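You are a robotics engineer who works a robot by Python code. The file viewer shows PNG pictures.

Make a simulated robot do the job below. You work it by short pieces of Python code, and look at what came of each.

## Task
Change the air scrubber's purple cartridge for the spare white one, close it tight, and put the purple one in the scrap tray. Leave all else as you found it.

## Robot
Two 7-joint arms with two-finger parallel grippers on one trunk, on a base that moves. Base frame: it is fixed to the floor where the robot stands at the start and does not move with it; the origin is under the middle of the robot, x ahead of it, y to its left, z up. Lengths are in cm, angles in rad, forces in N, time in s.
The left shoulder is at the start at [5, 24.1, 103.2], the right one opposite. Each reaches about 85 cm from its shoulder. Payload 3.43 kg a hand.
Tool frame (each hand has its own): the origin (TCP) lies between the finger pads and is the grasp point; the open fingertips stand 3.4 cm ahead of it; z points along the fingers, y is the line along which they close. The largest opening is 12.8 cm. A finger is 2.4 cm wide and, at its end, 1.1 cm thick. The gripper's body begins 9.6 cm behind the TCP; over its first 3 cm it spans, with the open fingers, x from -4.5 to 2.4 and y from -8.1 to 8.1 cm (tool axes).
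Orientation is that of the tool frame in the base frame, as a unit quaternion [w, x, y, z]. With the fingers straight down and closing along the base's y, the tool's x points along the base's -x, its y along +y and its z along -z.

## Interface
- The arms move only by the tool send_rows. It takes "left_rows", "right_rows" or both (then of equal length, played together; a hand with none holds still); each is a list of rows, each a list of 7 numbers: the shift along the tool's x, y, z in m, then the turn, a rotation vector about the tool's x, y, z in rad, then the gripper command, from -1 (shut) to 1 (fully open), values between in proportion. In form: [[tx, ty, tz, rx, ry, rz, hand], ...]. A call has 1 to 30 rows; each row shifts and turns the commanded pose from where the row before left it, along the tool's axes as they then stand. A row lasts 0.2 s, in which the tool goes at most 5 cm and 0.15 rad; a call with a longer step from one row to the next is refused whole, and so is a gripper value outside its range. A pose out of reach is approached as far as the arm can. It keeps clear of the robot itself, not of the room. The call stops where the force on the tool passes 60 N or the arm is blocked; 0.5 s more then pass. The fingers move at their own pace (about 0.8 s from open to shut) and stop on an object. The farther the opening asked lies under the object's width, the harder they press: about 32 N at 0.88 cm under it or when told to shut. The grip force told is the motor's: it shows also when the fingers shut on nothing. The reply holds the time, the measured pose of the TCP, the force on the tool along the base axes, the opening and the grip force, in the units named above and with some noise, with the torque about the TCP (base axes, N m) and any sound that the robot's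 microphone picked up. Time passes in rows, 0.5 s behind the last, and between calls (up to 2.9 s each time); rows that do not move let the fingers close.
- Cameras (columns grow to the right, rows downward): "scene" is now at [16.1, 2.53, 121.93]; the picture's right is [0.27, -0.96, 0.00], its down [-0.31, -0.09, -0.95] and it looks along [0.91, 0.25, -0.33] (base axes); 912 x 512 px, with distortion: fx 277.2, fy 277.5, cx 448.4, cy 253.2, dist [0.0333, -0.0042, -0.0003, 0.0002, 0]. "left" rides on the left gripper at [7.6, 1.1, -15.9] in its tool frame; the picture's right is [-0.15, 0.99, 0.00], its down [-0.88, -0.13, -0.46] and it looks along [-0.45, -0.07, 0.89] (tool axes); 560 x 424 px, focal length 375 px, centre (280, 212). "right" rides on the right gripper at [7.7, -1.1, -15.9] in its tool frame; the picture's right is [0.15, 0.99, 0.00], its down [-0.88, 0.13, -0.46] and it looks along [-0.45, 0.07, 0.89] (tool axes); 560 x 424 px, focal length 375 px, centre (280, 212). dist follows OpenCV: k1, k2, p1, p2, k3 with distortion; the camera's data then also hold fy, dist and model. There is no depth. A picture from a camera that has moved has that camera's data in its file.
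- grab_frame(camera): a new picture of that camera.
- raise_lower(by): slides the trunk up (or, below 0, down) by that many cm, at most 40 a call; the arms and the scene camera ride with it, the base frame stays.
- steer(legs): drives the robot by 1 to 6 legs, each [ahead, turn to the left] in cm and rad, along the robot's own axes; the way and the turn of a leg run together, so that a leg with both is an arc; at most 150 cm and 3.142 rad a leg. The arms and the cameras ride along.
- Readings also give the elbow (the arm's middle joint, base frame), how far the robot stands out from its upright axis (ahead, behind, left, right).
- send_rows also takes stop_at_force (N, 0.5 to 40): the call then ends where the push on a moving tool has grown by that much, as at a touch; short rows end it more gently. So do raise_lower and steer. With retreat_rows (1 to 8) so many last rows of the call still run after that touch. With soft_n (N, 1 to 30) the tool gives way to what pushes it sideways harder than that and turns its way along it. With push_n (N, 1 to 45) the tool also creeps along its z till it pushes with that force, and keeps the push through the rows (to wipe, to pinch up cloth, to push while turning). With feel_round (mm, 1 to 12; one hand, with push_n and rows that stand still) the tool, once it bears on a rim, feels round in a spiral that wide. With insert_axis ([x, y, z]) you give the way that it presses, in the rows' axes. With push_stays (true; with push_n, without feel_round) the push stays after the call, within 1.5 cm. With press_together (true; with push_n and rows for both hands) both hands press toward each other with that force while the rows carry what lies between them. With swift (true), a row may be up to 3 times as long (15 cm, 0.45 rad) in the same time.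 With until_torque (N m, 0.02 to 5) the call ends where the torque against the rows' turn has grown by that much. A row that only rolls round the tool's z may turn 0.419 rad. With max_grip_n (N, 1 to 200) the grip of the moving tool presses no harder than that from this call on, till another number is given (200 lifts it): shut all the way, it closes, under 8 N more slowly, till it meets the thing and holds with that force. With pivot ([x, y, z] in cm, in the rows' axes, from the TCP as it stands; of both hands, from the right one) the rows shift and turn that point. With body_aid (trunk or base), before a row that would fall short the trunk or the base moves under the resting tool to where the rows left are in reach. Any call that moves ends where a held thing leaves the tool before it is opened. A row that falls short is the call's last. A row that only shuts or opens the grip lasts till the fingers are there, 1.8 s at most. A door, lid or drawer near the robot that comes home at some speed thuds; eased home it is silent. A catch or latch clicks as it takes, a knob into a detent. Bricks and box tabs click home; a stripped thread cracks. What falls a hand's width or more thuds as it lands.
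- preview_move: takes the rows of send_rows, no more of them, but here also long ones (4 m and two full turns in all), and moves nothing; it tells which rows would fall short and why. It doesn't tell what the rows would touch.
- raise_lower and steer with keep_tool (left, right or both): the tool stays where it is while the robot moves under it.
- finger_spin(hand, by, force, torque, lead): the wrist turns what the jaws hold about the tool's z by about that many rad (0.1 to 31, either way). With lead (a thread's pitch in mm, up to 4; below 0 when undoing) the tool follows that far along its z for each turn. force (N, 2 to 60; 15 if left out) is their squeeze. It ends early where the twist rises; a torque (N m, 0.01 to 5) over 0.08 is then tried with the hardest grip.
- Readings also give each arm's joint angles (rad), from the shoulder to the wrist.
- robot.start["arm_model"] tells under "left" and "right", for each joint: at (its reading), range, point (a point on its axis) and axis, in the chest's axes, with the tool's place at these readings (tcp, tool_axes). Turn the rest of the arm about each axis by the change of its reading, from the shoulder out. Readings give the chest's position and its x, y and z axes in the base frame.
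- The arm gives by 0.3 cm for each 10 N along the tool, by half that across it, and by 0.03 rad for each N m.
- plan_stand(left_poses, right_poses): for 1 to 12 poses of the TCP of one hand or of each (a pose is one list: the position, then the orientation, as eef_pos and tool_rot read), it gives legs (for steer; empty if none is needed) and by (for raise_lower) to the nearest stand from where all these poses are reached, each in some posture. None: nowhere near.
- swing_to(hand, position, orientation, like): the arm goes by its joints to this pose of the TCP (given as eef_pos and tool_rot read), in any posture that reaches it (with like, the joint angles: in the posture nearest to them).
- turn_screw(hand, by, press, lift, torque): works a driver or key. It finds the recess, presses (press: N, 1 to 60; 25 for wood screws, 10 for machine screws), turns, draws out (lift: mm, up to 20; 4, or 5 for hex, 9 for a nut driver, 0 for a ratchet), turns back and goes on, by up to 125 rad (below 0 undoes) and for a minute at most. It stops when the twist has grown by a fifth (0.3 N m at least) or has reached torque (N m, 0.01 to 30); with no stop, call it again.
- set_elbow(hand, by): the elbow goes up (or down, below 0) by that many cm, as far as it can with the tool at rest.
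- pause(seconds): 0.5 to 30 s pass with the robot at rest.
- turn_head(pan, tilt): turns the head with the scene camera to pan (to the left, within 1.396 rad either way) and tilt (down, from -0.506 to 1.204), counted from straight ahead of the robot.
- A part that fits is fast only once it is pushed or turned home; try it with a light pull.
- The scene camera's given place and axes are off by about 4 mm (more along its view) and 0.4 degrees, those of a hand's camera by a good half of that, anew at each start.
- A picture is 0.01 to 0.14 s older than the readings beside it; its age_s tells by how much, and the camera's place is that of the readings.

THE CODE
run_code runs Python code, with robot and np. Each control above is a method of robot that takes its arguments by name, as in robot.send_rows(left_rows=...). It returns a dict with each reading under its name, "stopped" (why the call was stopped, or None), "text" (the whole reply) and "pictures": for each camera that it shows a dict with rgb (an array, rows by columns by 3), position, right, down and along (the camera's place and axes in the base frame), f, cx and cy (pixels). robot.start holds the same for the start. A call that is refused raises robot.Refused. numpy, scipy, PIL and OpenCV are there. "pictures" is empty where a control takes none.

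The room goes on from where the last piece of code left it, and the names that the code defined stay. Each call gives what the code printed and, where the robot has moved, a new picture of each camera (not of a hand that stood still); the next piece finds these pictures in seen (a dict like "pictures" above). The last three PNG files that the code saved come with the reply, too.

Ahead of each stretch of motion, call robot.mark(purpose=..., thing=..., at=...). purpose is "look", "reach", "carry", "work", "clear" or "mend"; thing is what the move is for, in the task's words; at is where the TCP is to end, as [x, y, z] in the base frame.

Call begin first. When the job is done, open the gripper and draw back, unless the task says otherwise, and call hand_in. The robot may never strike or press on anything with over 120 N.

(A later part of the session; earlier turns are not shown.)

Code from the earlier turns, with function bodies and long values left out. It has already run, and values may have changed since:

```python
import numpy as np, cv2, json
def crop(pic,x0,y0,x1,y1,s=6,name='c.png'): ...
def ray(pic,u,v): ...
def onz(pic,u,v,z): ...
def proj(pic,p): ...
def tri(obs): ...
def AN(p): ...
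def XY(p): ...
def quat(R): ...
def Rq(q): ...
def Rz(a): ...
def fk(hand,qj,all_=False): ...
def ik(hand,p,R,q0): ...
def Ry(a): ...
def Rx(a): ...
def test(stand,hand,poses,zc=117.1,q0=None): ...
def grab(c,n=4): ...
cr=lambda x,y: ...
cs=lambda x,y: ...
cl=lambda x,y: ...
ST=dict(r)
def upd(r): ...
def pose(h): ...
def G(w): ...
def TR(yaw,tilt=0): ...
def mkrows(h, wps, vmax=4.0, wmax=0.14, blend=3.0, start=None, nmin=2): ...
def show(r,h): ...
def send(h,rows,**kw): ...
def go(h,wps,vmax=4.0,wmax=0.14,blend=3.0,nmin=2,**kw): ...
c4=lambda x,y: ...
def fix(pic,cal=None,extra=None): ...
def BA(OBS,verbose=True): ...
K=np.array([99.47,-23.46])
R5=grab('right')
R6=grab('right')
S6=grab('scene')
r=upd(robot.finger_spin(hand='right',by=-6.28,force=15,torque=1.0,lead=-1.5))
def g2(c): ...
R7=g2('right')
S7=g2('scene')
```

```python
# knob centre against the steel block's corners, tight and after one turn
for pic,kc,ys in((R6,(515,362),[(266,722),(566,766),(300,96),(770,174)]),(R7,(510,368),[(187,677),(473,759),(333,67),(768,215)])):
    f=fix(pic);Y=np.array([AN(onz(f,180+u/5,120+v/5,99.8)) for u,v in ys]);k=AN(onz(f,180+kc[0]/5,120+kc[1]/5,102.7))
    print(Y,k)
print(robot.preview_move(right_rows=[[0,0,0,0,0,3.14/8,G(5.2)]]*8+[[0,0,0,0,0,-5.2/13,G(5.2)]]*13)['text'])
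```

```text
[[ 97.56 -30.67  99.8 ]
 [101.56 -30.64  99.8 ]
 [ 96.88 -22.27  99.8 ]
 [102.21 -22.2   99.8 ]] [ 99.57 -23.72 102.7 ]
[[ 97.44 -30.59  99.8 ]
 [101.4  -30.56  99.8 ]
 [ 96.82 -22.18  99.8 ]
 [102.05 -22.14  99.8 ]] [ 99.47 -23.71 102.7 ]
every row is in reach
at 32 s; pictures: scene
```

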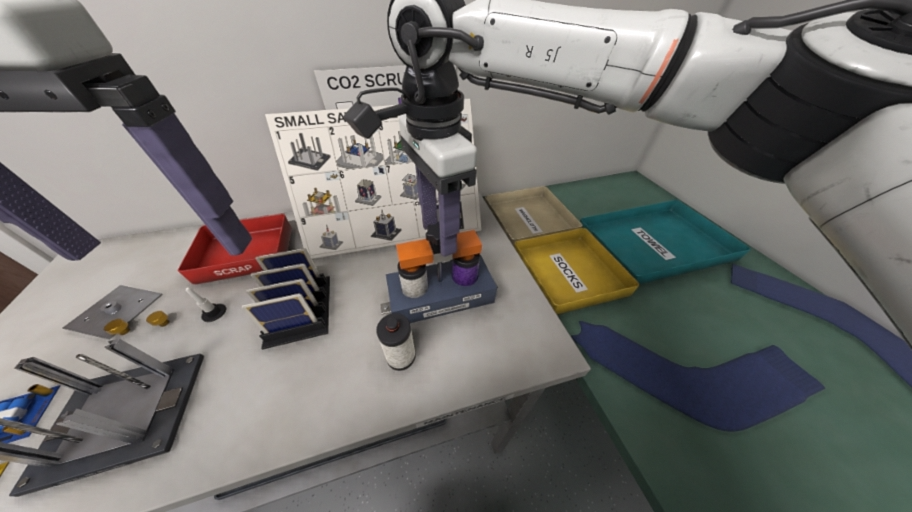

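```python
def roll(ang,dz,g,step=0.41):
    n=int(np.ceil(abs(ang)/step+1.0)); w=np.ones(n); w[0]=w[-1]=0.5; w/=w.sum()
    return [[0,0,float(dz*x/100),0,0,float(ang*x),g] for x in w]
TURN=6.43
def undo(back,ang,down):
    rows=roll(back,down,G(5.3))+[[0,0,0,0,0,0,-1]]
    r=send('right',rows,max_grip_n=18)
    r=send('right',roll(-ang,-0.30,-1)+[[0,0,0,0,0,0,-1]]*0)
    return r
r=undo(3.14,5.15,0.25);TURN+=5.15
R7=g2('right');S7=g2('scene')
crop(R7,180,120,380,280,5,'c.png');crop(S7,390,180,500,300,8,'d.png')
```

```text
t 34.8 stop: None | AN [ 99.38 -23.35 104.11] ypr [1.769, 0.002, 0.005] F [-2.6, -1.6, 1.0] M [0.03, -0.06, 0.03] w 3.91 gf 15.4 q [1.986, 0.119, -1.834, 1.297, -1.115, 1.499, 2.255]
   > right joints allow a turn about the tool's z of: [1.047, -5.236]
t 38.1 stop: None | AN [ 99.62 -23.45 104.23] ypr [0.64, 0.003, -0.005] F [-2.5, 2.5, -3.1] M [0.05, -0.2, -0.03] w 3.92 gf 19.3 q [1.745, 0.141, -1.473, 1.3, -1.438, 1.738, -2.822]
   > right joints allow a turn about the tool's z of: [5.934, -0.175]
at 38 s; pictures: scene, right, c.png, d.png
```

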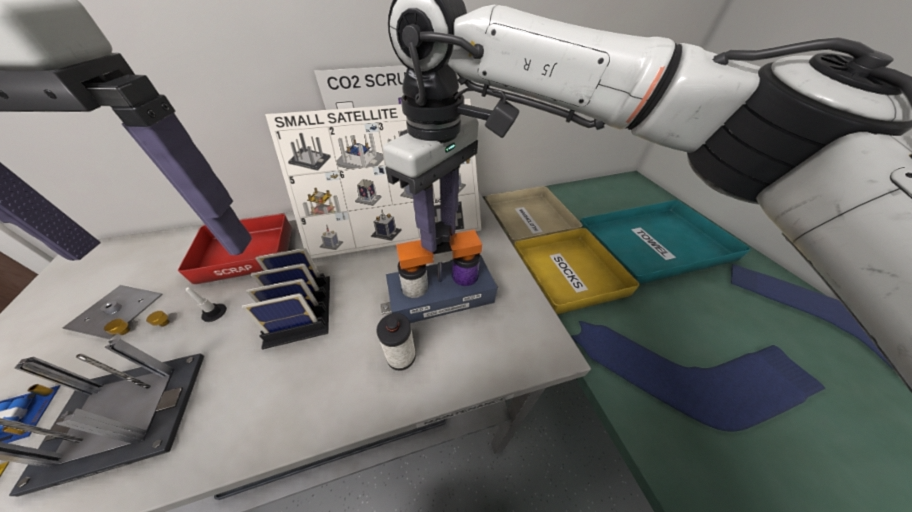

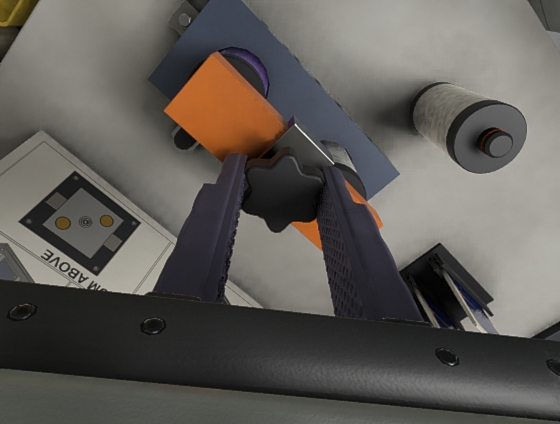

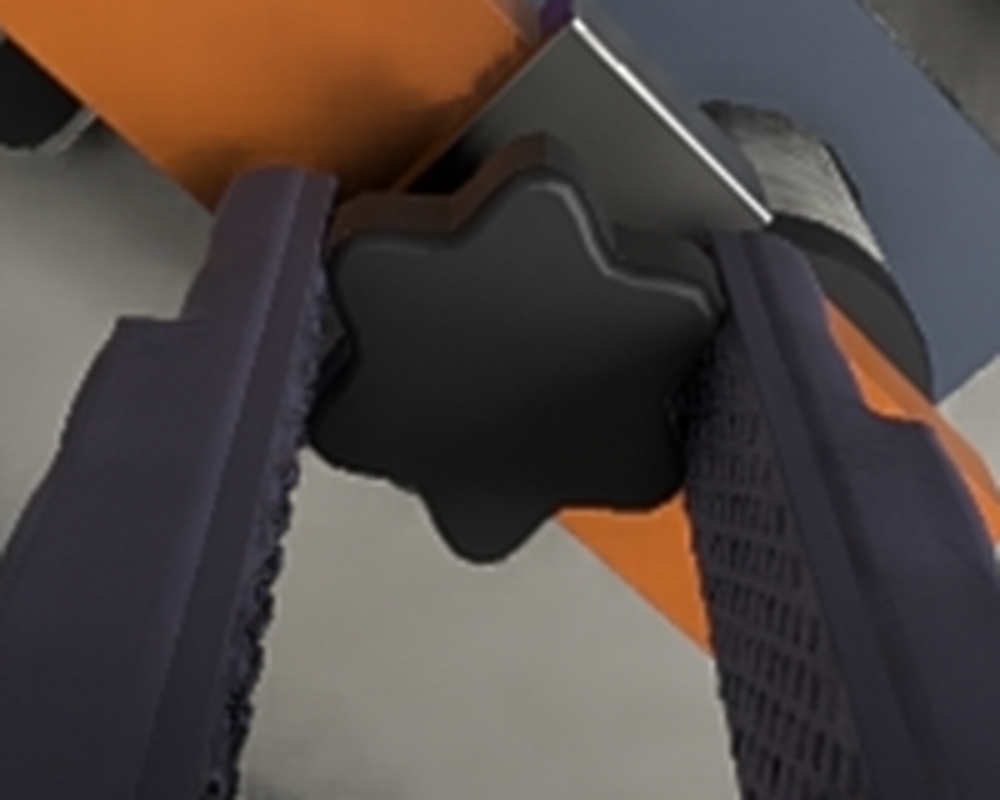

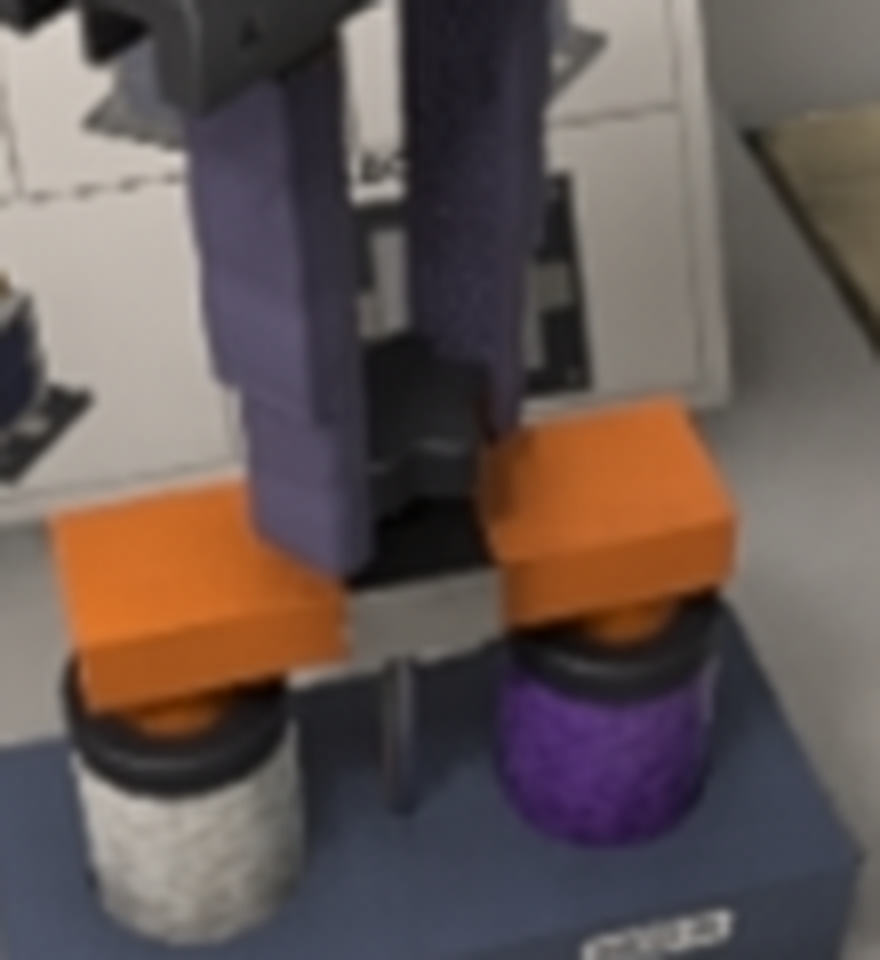

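```python
def undo(down=0.2,ang=5.236):
    r=send('right',[[0,0,0,0,0,0,G(5.3)]]+roll(ang,down,G(5.3))+[[0,0,0,0,0,0,-1]],max_grip_n=18)
    z0=r['right_eef_pos'][2]
    if r['stopped']: return r,0
    r=send('right',roll(-ang,-0.33,-1)+[[0,0,0,0,0,0,-1]]*2)
    return r,r['right_eef_pos'][2]-z0
for i in range(3):
    r,dz=undo();TURN+=5.236
    fz=r.get('right_mean force',r['right_wrist_force'])[2]
    print('== turns',round(TURN/6.283,2),'dz',round(dz,2),'fz',fz)
    if r['stopped'] or fz>-1.8 or dz>0.27: break
R7=g2('right');S7=g2('scene')
crop(R7,180,120,380,280,5,'c.png');crop(S7,390,180,500,300,8,'d.png')
```

```text
t 43.4 stop: None | AN [ 99.38 -23.56 104.13] ypr [1.679, 0.009, 0.005] F [-0.5, -0.1, 0.2] M [0.01, -0.04, 0.01] w 3.92 gf 15.4 q [1.962, 0.126, -1.798, 1.299, -1.152, 1.527, 2.358]
   > right joints allow a turn about the tool's z of: [0.698, -5.411]
t 46.7 stop: None | AN [ 99.39 -23.6  104.09] ypr [0.637, 0.008, -0.004] F [-1.3, -0.4, -5.9] M [-0.04, -0.06, -0.04] w 3.92 gf 15.6 q [1.73, 0.14, -1.452, 1.304, -1.456, 1.754, -2.819]
   > left_mean force: [-0.06, -0.14, 0.16]
   > right_mean force: [-1.42, -0.48, -6.18]
   > right joints allow a turn about the tool's z of: [5.934, -0.175]
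== turns 2.68 dz -0.04 fz -6.18
t 52.3 stop: None | AN [ 99.44 -23.59 104.09] ypr [1.682, 0.007, 0.001] F [0.5, -1.0, 0.4] M [0.0, -0.01, -0.01] w 3.92 gf 15.8 q [1.911, 0.136, -1.723, 1.302, -1.222, 1.571, 2.377]
   > right joints allow a turn about the tool's z of: [0.698, -5.411]
t 55.6 stop: None | AN [ 99.37 -23.42 104.3 ] ypr [0.641, 0.009, -0.003] F [-3.6, -0.6, -3.7] M [0.04, 0.02, -0.06] w 3.92 gf 15.7 q [1.719, 0.136, -1.433, 1.297, -1.471, 1.77, -2.824]
   > left_mean force: [0.11, 0.41, -0.14]
   > right_mean force: [-3.46, -0.54, -2.74]
   > right joints allow a turn about the tool's z of: [5.934, -0.175]
== turns 3.51 dz 0.21 fz -2.74
t 61.1 stop: None | AN [ 99.36 -23.42 104.2 ] ypr [1.682, 0.008, 0.003] F [0.2, -0.3, -1.0] M [-0.01, -0.01, -0.02] w 3.92 gf 15.6 q [1.885, 0.14, -1.679, 1.302, -1.258, 1.602, 2.388]
   > right joints allow a turn about the tool's z of: [0.698, -5.411]
t 64.4 stop: None | AN [ 99.44 -23.55 104.62] ypr [0.637, 0.008, -0.004] F [-0.4, 0.5, -1.0] M [-0.03, 0.02, 0.02] w 3.92 gf 15.8 q [1.714, 0.133, -1.41, 1.295, -1.485, 1.789, -2.819]
   > left_mean force: [0.39, -0.46, -0.22]
   > right_mean force: [0.27, 0.15, -0.03]
   > right joints allow a turn about the tool's z of: [5.934, -0.175]
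== turns 4.34 dz 0.42 fz -0.03
at 64 s; pictures: scene, right, c.png, d.png
```

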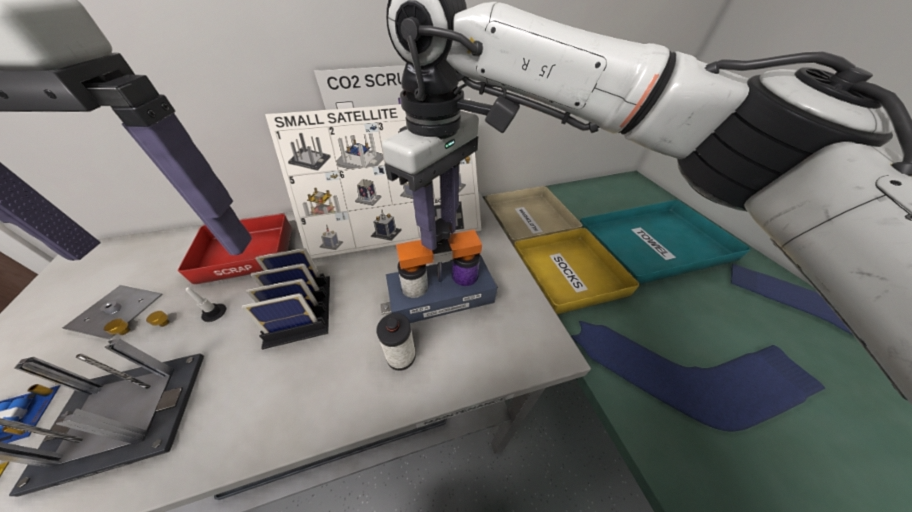

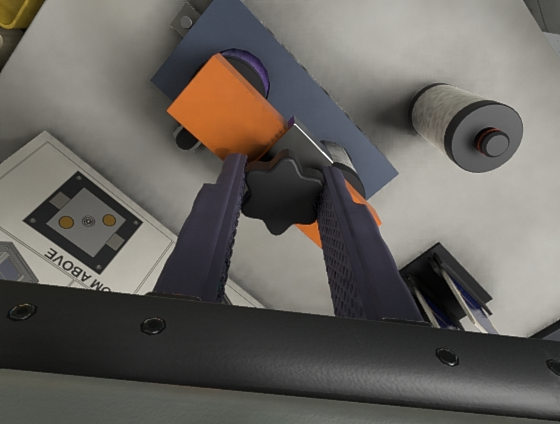

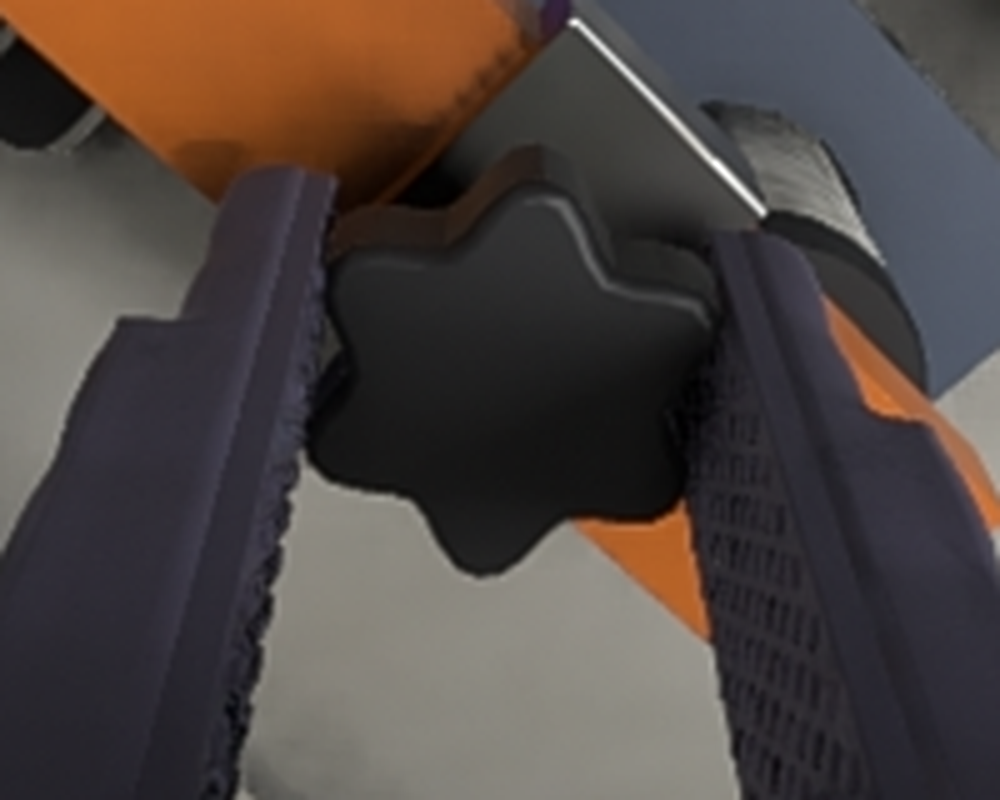

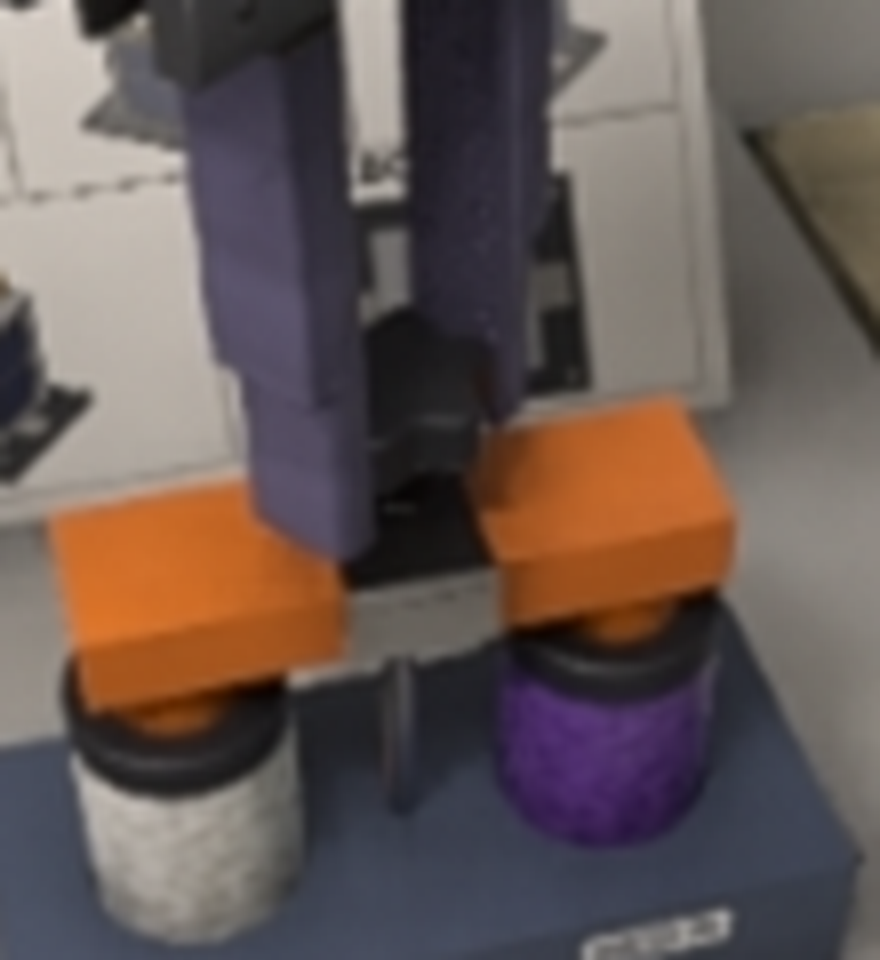

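```python
KREF=(R7,pose('right'))
robot.mark(purpose="carry",thing="scrubber's clamp knob",at=list(XY([86,-36,89])))
r=send('right',[[0,0,-0.005,0,0,0,-1]]*3+[[0,0,-0.01,0,0,0,-1]]*2,stop_at_force=7)
R8=g2('right');S8=g2('scene')
crop(R8,180,100,380,260,5,'c.png');crop(S8,390,180,500,300,8,'d.png')
```

```text
t 66.2 stop: None | AN [ 99.47 -23.34 108.1 ] ypr [0.637, 0.006, -0.006] F [0.4, -0.6, 0.3] M [-0.01, -0.02, -0.03] w 3.92 gf 15.3 q [1.77, 0.11, -1.379, 1.239, -1.45, 1.843, -2.836]
   > right joints allow a turn about the tool's z of: [5.934, -0.175]
at 66 s; pictures: scene, right, c.png, d.png
```

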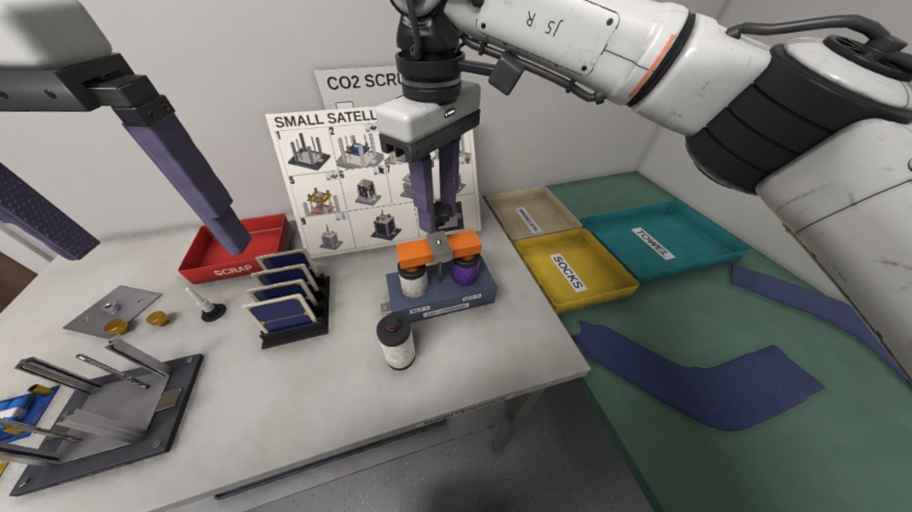

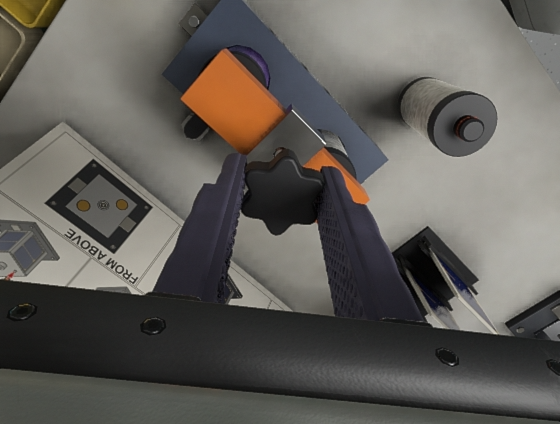

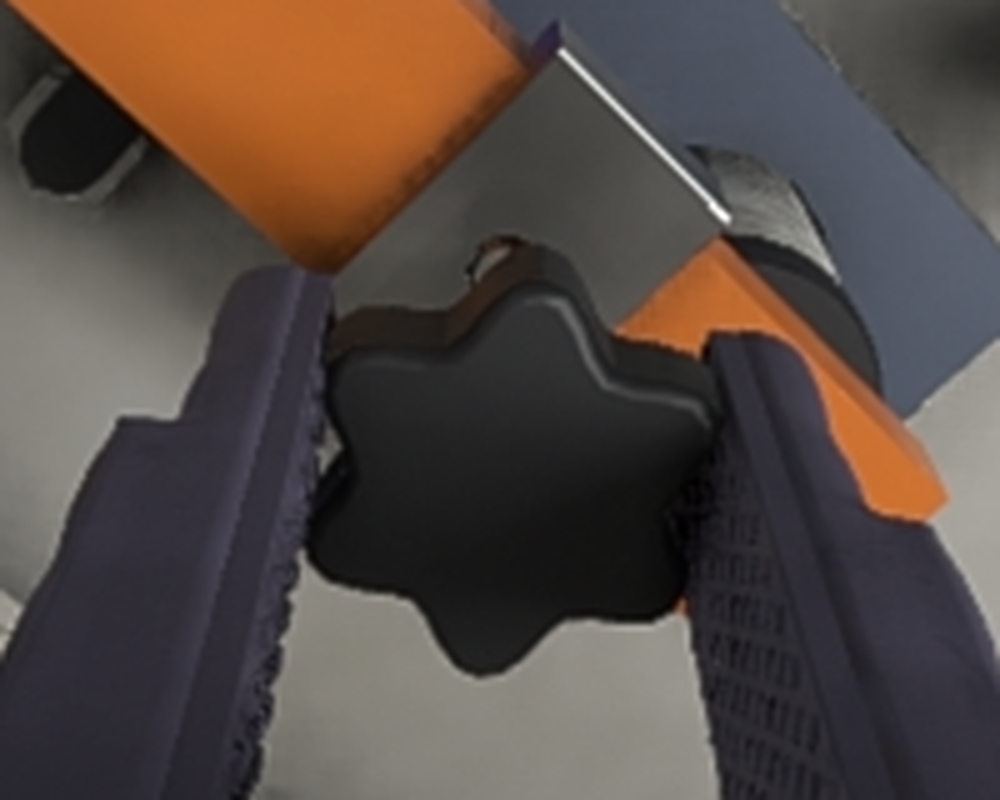

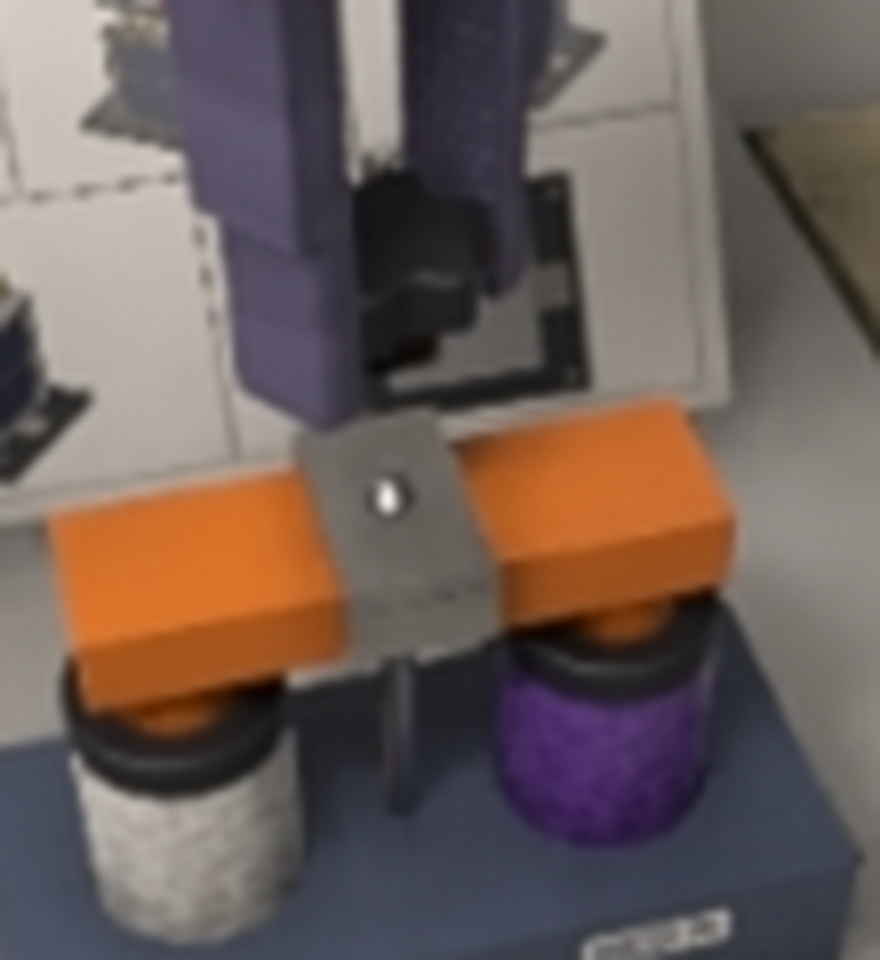

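```python
KT=np.array([86.0,-33.0])
rows=mkrows('right',[(XY([87.5,-32,107]),TR(0.1),None),(XY([*KT,101]),TR(-0.15),None),(XY([*KT,89.9]),TR(-0.41),None)])
print(robot.preview_move(right_rows=rows)['text'])
r=send('right',rows)
r=send('right',[[0,0,0.002,0,0,0,-1]]*2+[[0,0,0.001,0,0,0,-1]]*10,stop_at_force=2)
R9=g2('right');S9=g2('scene')
crop(R9,180,100,380,260,5,'c.png');crop(S9,440,280,560,400,8,'d.png')
```

```text
every row is in reach
t 68.6 stop: None | AN [ 85.93 -32.94  90.12] ypr [-0.413, -0.002, -0.006] F [-0.1, -0.4, 0.7] M [-0.01, -0.02, -0.03] w 3.92 gf 15.4 q [1.527, 0.656, -1.648, 2.065, -1.651, 1.501, -1.536]
   > right joints allow a turn about the tool's z of: [4.538, -1.396]
t 71.3 stop: None | AN [ 85.88 -33.2   88.58] ypr [-0.413, 0.002, -0.004] F [0.3, 0.4, 0.5] M [-0.04, 0.02, 0.0] w 3.92 gf 15.1 q [1.497, 0.656, -1.665, 2.054, -1.684, 1.48, -1.546]
   > right joints allow a turn about the tool's z of: [4.538, -1.396]
at 71 s; pictures: scene, right, c.png, d.png
```

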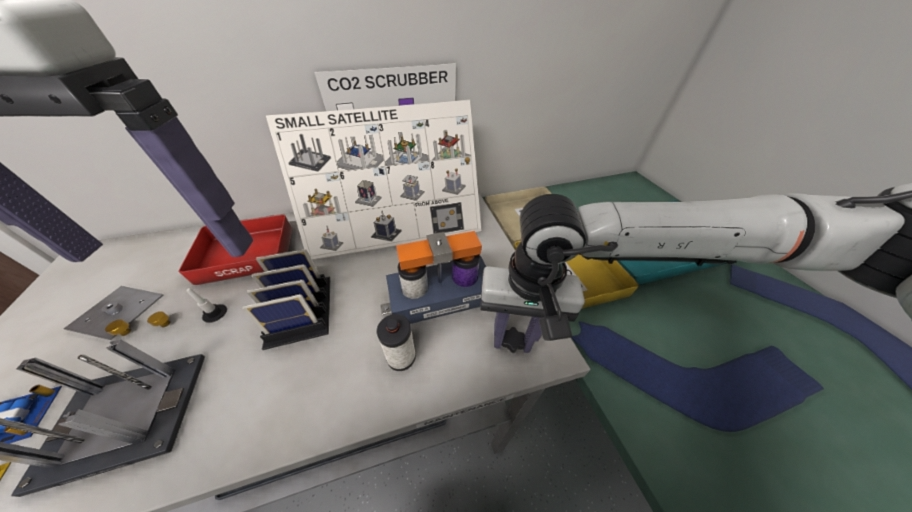

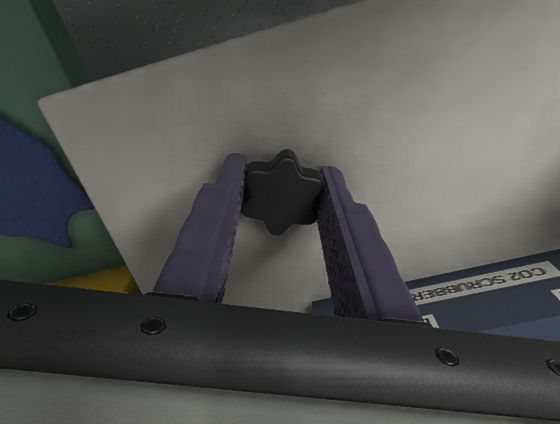

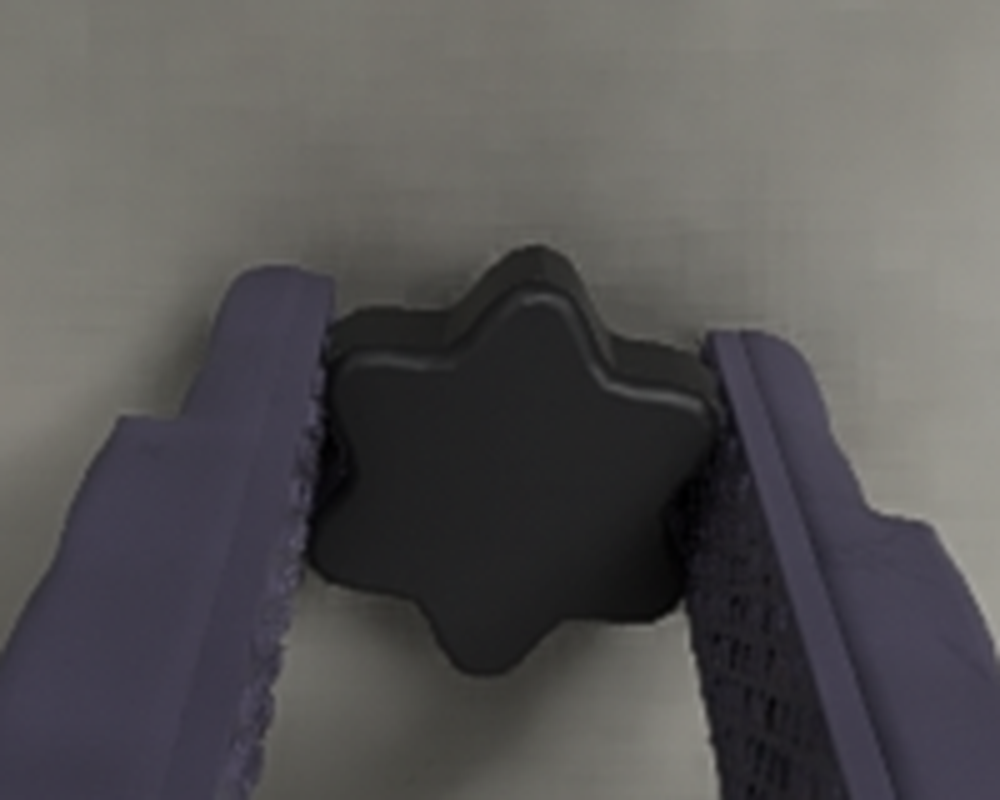

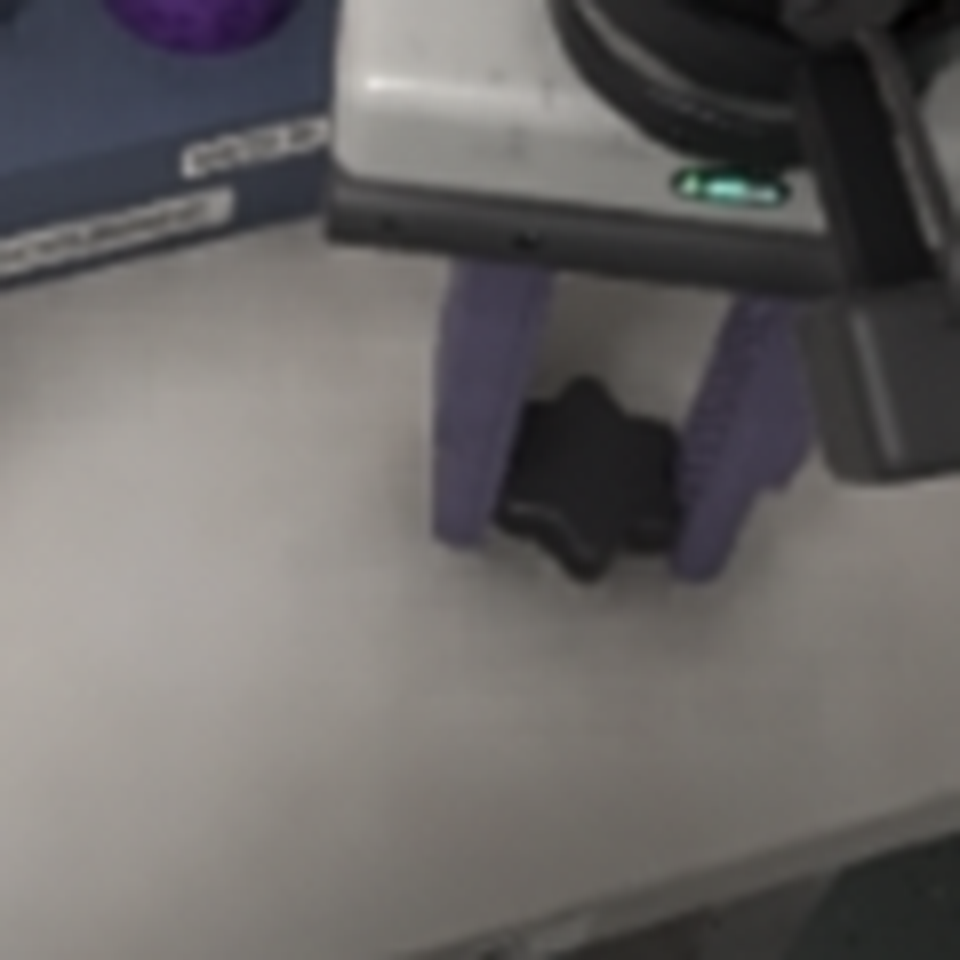

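```python
r=send('right',[[0,0,0.001,0,0,0,-1]]*8,stop_at_force=2)
R9=g2('right')
crop(R9,180,100,380,260,5,'c.png')
```

```text
t 72.4 stop: stopped in row 3 (right hand): the force on the tool changed by as much as was asked; the commanded pose now lies on the row's line, as far along as the tool got | AN [ 86.01 -33.06  88.48] ypr [-0.413, 0.002, -0.006] F [-0.5, -0.2, -0.1] M [0.03, -0.01, 0.0] w 3.92 gf 15.6 q [1.497, 0.656, -1.665, 2.053, -1.686, 1.478, -1.546]
   > right joints allow a turn about the tool's z of: [4.538, -1.396]
   > stopped in row 3 (right hand): the force on the tool changed by as much as was asked; the commanded pose now lies on the row's line, as far along as the tool got
at 72 s; pictures: scene, c.png
```

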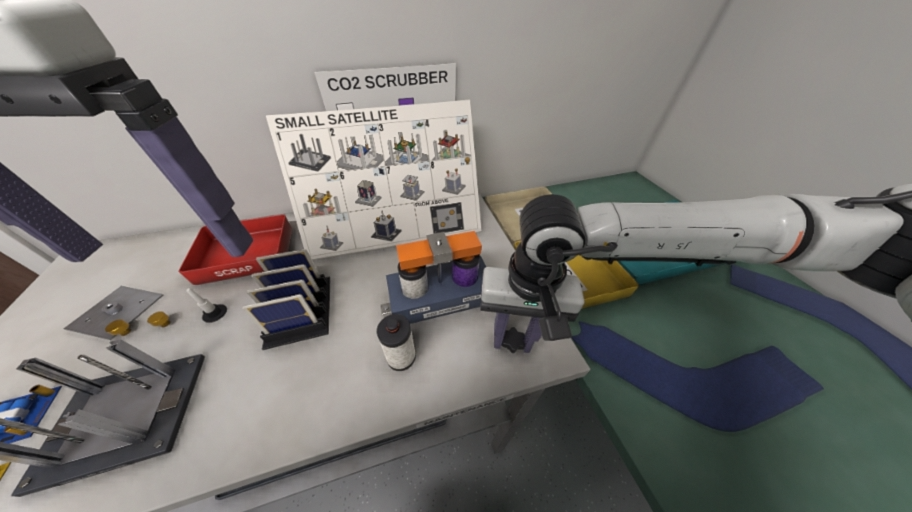

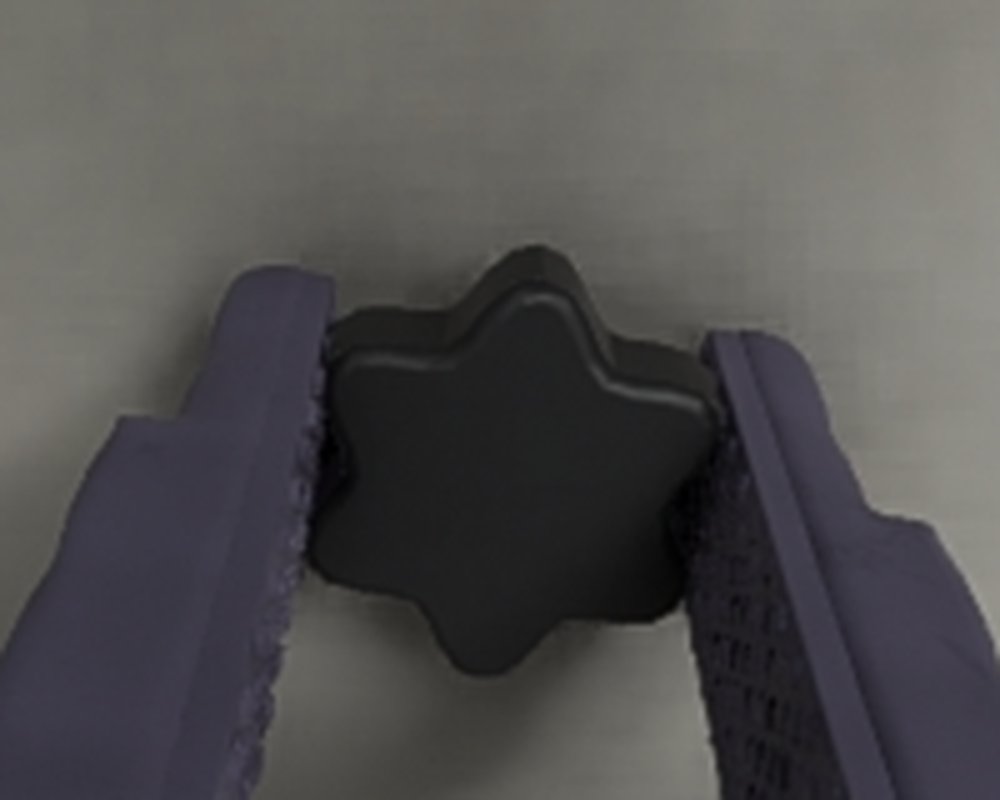

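```python
KSET=pose('right')
robot.mark(purpose="clear",thing="scrubber's clamp knob",at=list(KSET[0]))
r=send('right',[[0,0,0,0,0,0,G(5.4)]])
R10=g2('right');crop(R10,180,100,380,260,5,'c.png')
robot.mark(purpose="reach",thing="scrubber's orange yoke",at=list(XY([*K,100.2])))
K=np.array([99.45,-23.5])
r=go('right',[(XY([*KT,94]),TR(-0.41),G(5.8)),(XY([87,-32.5,106]),TR(-0.85),G(7.5)),(XY([*K,108]),TR(-1.5),G(7.5)),(XY([*K,104.5]),TR(-np.pi/2),G(7.5))])
R11=g2('right');S11=g2('scene')
crop(R11,180,60,380,260,5,'d.png');crop(S11,380,190,560,380,5,'e.png')
```

```text
t 73.0 stop: None | AN [ 86.01 -33.06  88.47] ypr [-0.413, 0.002, -0.006] F [0.2, 0.3, -0.3] M [-0.04, 0.03, 0.02] w 5.4 gf 0.1 q [1.497, 0.656, -1.665, 2.054, -1.686, 1.478, -1.546]
   > left_mean force: [-0.11, 0.03, -0.07]
   > right_mean force: [-0.19, -0.05, -0.32]
   > right joints allow a turn about the tool's z of: [4.538, -1.396]
t 75.9 stop: None | AN [ 99.43 -23.51 104.71] ypr [-1.565, -0.001, 0.003] F [0.2, -0.2, 0.8] M [0.05, -0.01, -0.01] w 7.36 gf 0.1 q [1.803, 0.154, -1.553, 1.307, -1.365, 1.679, -0.628]
   > right joints allow a turn about the tool's z of: [4.014, -2.269]
at 76 s; pictures: scene, right, c.png, d.png, e.png
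```

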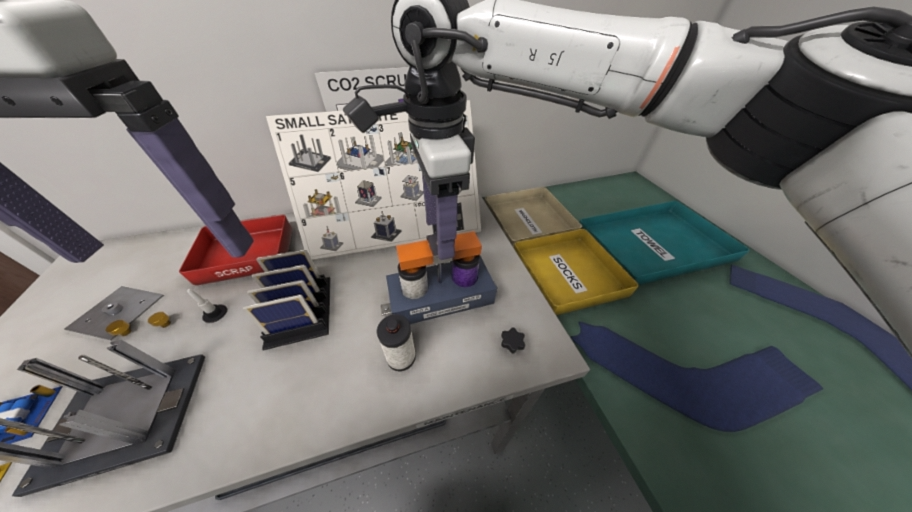

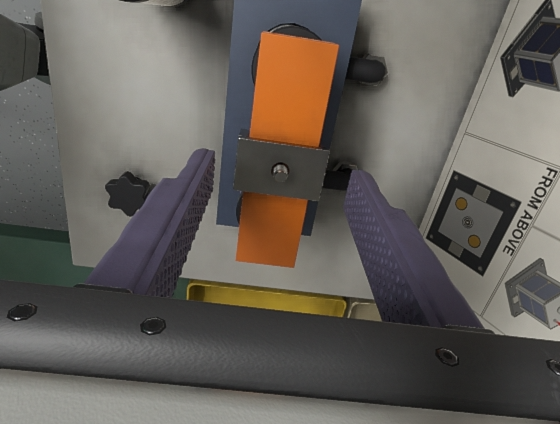

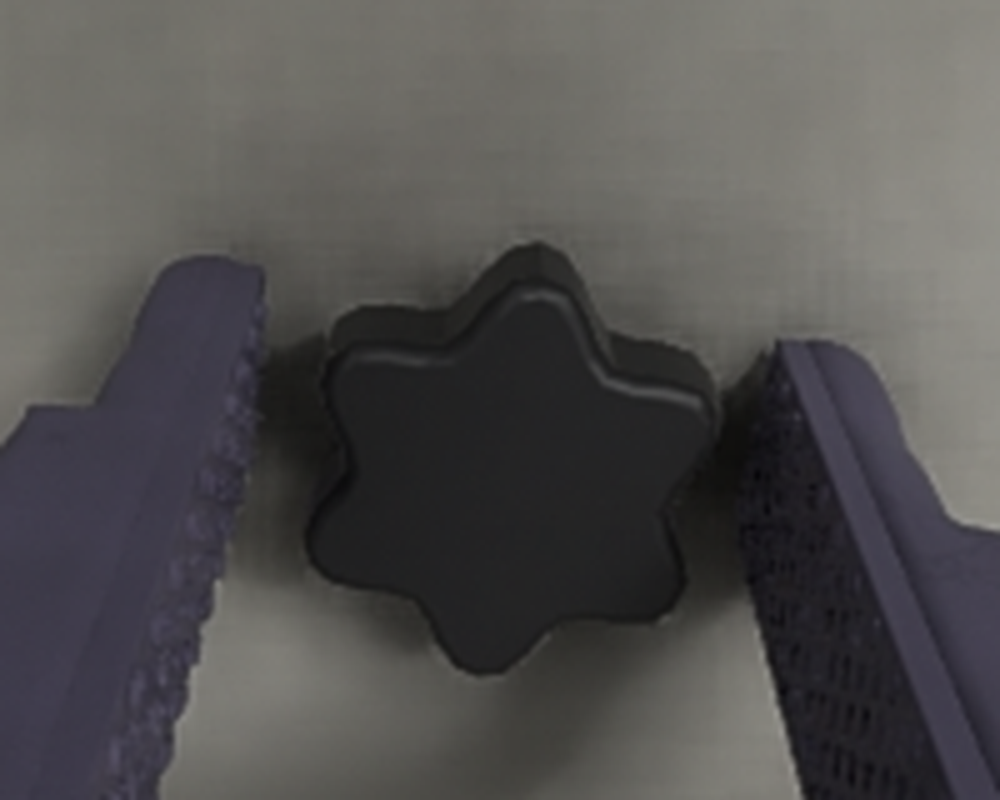

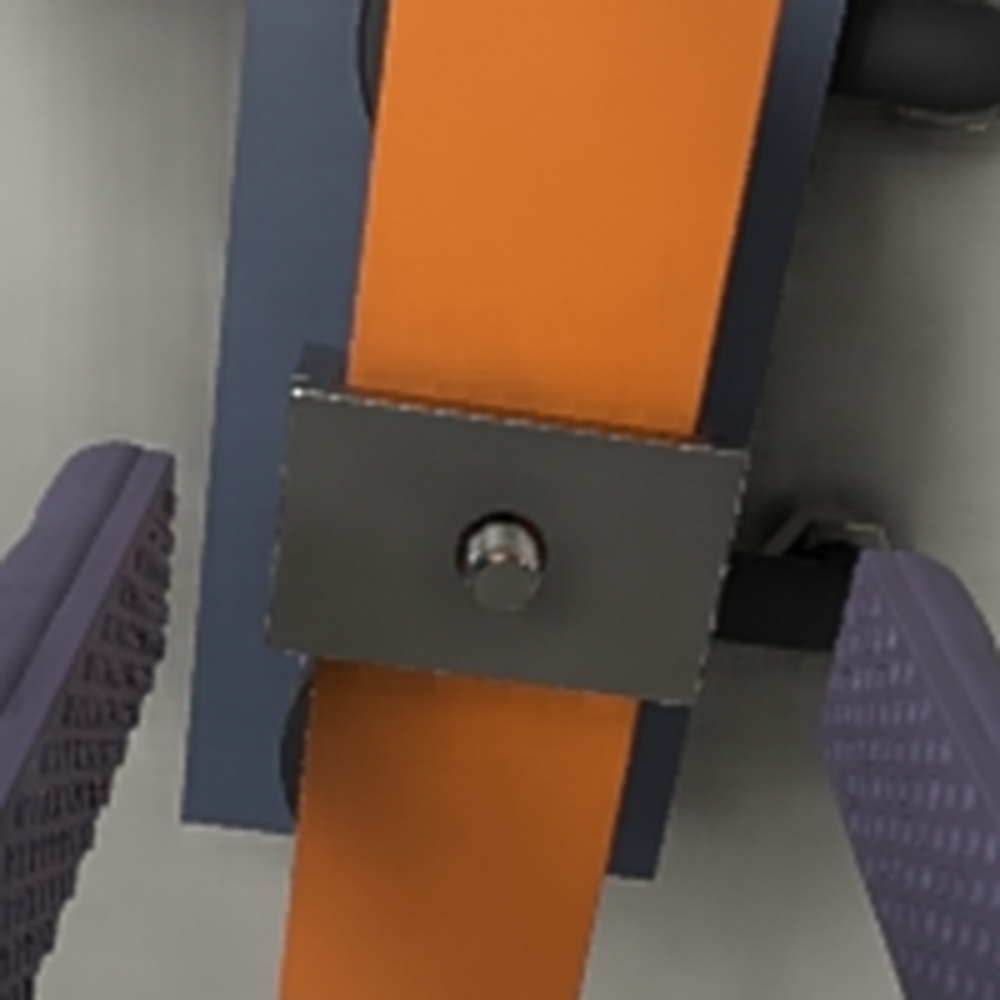

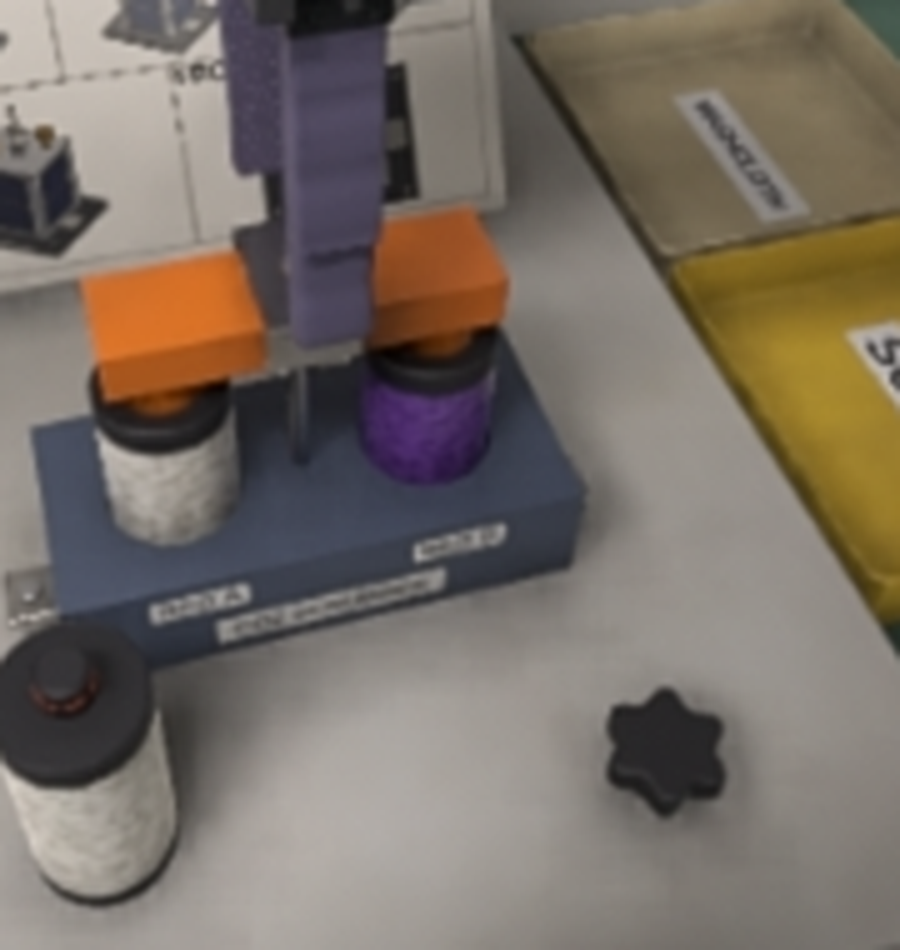

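```python
f=fix(R11)
for z in (99.6,99.9,100.2):
    print(z,AN(onz(f,180+502/5,60+553/5,z)),[AN(onz(f,180+u/5,60+v/5,z))[:2] for u,v in[(293,390),(750,452),(266,650),(697,706)]])
r=go('right',[(XY([*K,100.2]),TR(-np.pi/2),G(6.8))],vmax=2.5)
r=send('right',[[0,0,0,0,0,0,-1]]*2,max_grip_n=200)
YREF=(g2('right'),pose('right'),ST['right_joint angles']);SY=g2('scene')
robot.mark(purpose="carry",thing="scrubber's orange yoke (lift off and hold aside)",at=list(XY([*K,106])))
r=send('right',[[0,0,-0.003,0,0,0,-1]]*6,stop_at_force=25)
R12=g2('right');S12=g2('scene')
crop(YREF[0],160,0,400,340,3,'c.png');crop(S12,380,190,510,330,7,'e.png')
```

```text
99.6 [ 99.6  -23.95  99.6 ] [array([ 96.93, -22.34]), array([102.27, -22.29]), array([ 96.93, -25.63]), array([102.31, -25.6 ])]
99.9 [ 99.58 -23.84  99.9 ] [array([ 96.95, -22.25]), array([102.22, -22.2 ]), array([ 96.95, -25.5 ]), array([102.25, -25.46])]
100.2 [ 99.56 -23.73 100.2 ] [array([ 96.97, -22.16]), array([102.16, -22.11]), array([ 96.97, -25.36]), array([102.19, -25.33])]
t 77.3 stop: None | AN [ 99.4  -23.44 100.12] ypr [-1.576, 0.001, -0.007] F [0.2, -0.6, 0.2] M [-0.01, -0.02, 0.01] w 6.74 gf 0.2 q [1.73, 0.162, -1.595, 1.344, -1.414, 1.609, -0.604]
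   > right joints allow a turn about the tool's z of: [3.665, -2.269]
t 78.3 stop: None | AN [ 99.4  -23.43 100.13] ypr [-1.576, 0.003, -0.006] F [-0.5, 0.2, 0.5] M [-0.01, 0.0, 0.01] w 5.18 gf 32.3 q [1.731, 0.161, -1.595, 1.344, -1.414, 1.609, -0.604]
   > left_mean force: [-0.25, -0.2, -0.25]
   > right_mean force: [0.03, 0.36, 0.28]
   > right joints allow a turn about the tool's z of: [3.665, -2.269]
t 79.9 stop: None | AN [ 99.17 -23.45 102.02] ypr [-1.576, 0.002, -0.005] F [-0.4, -0.2, -1.0] M [0.03, 0.03, -0.01] w 5.18 gf 32.1 q [1.758, 0.159, -1.576, 1.337, -1.393, 1.639, -0.604]
   > right joints allow a turn about the tool's z of: [3.665, -2.269]
at 80 s; pictures: scene, right, c.png, e.png
```

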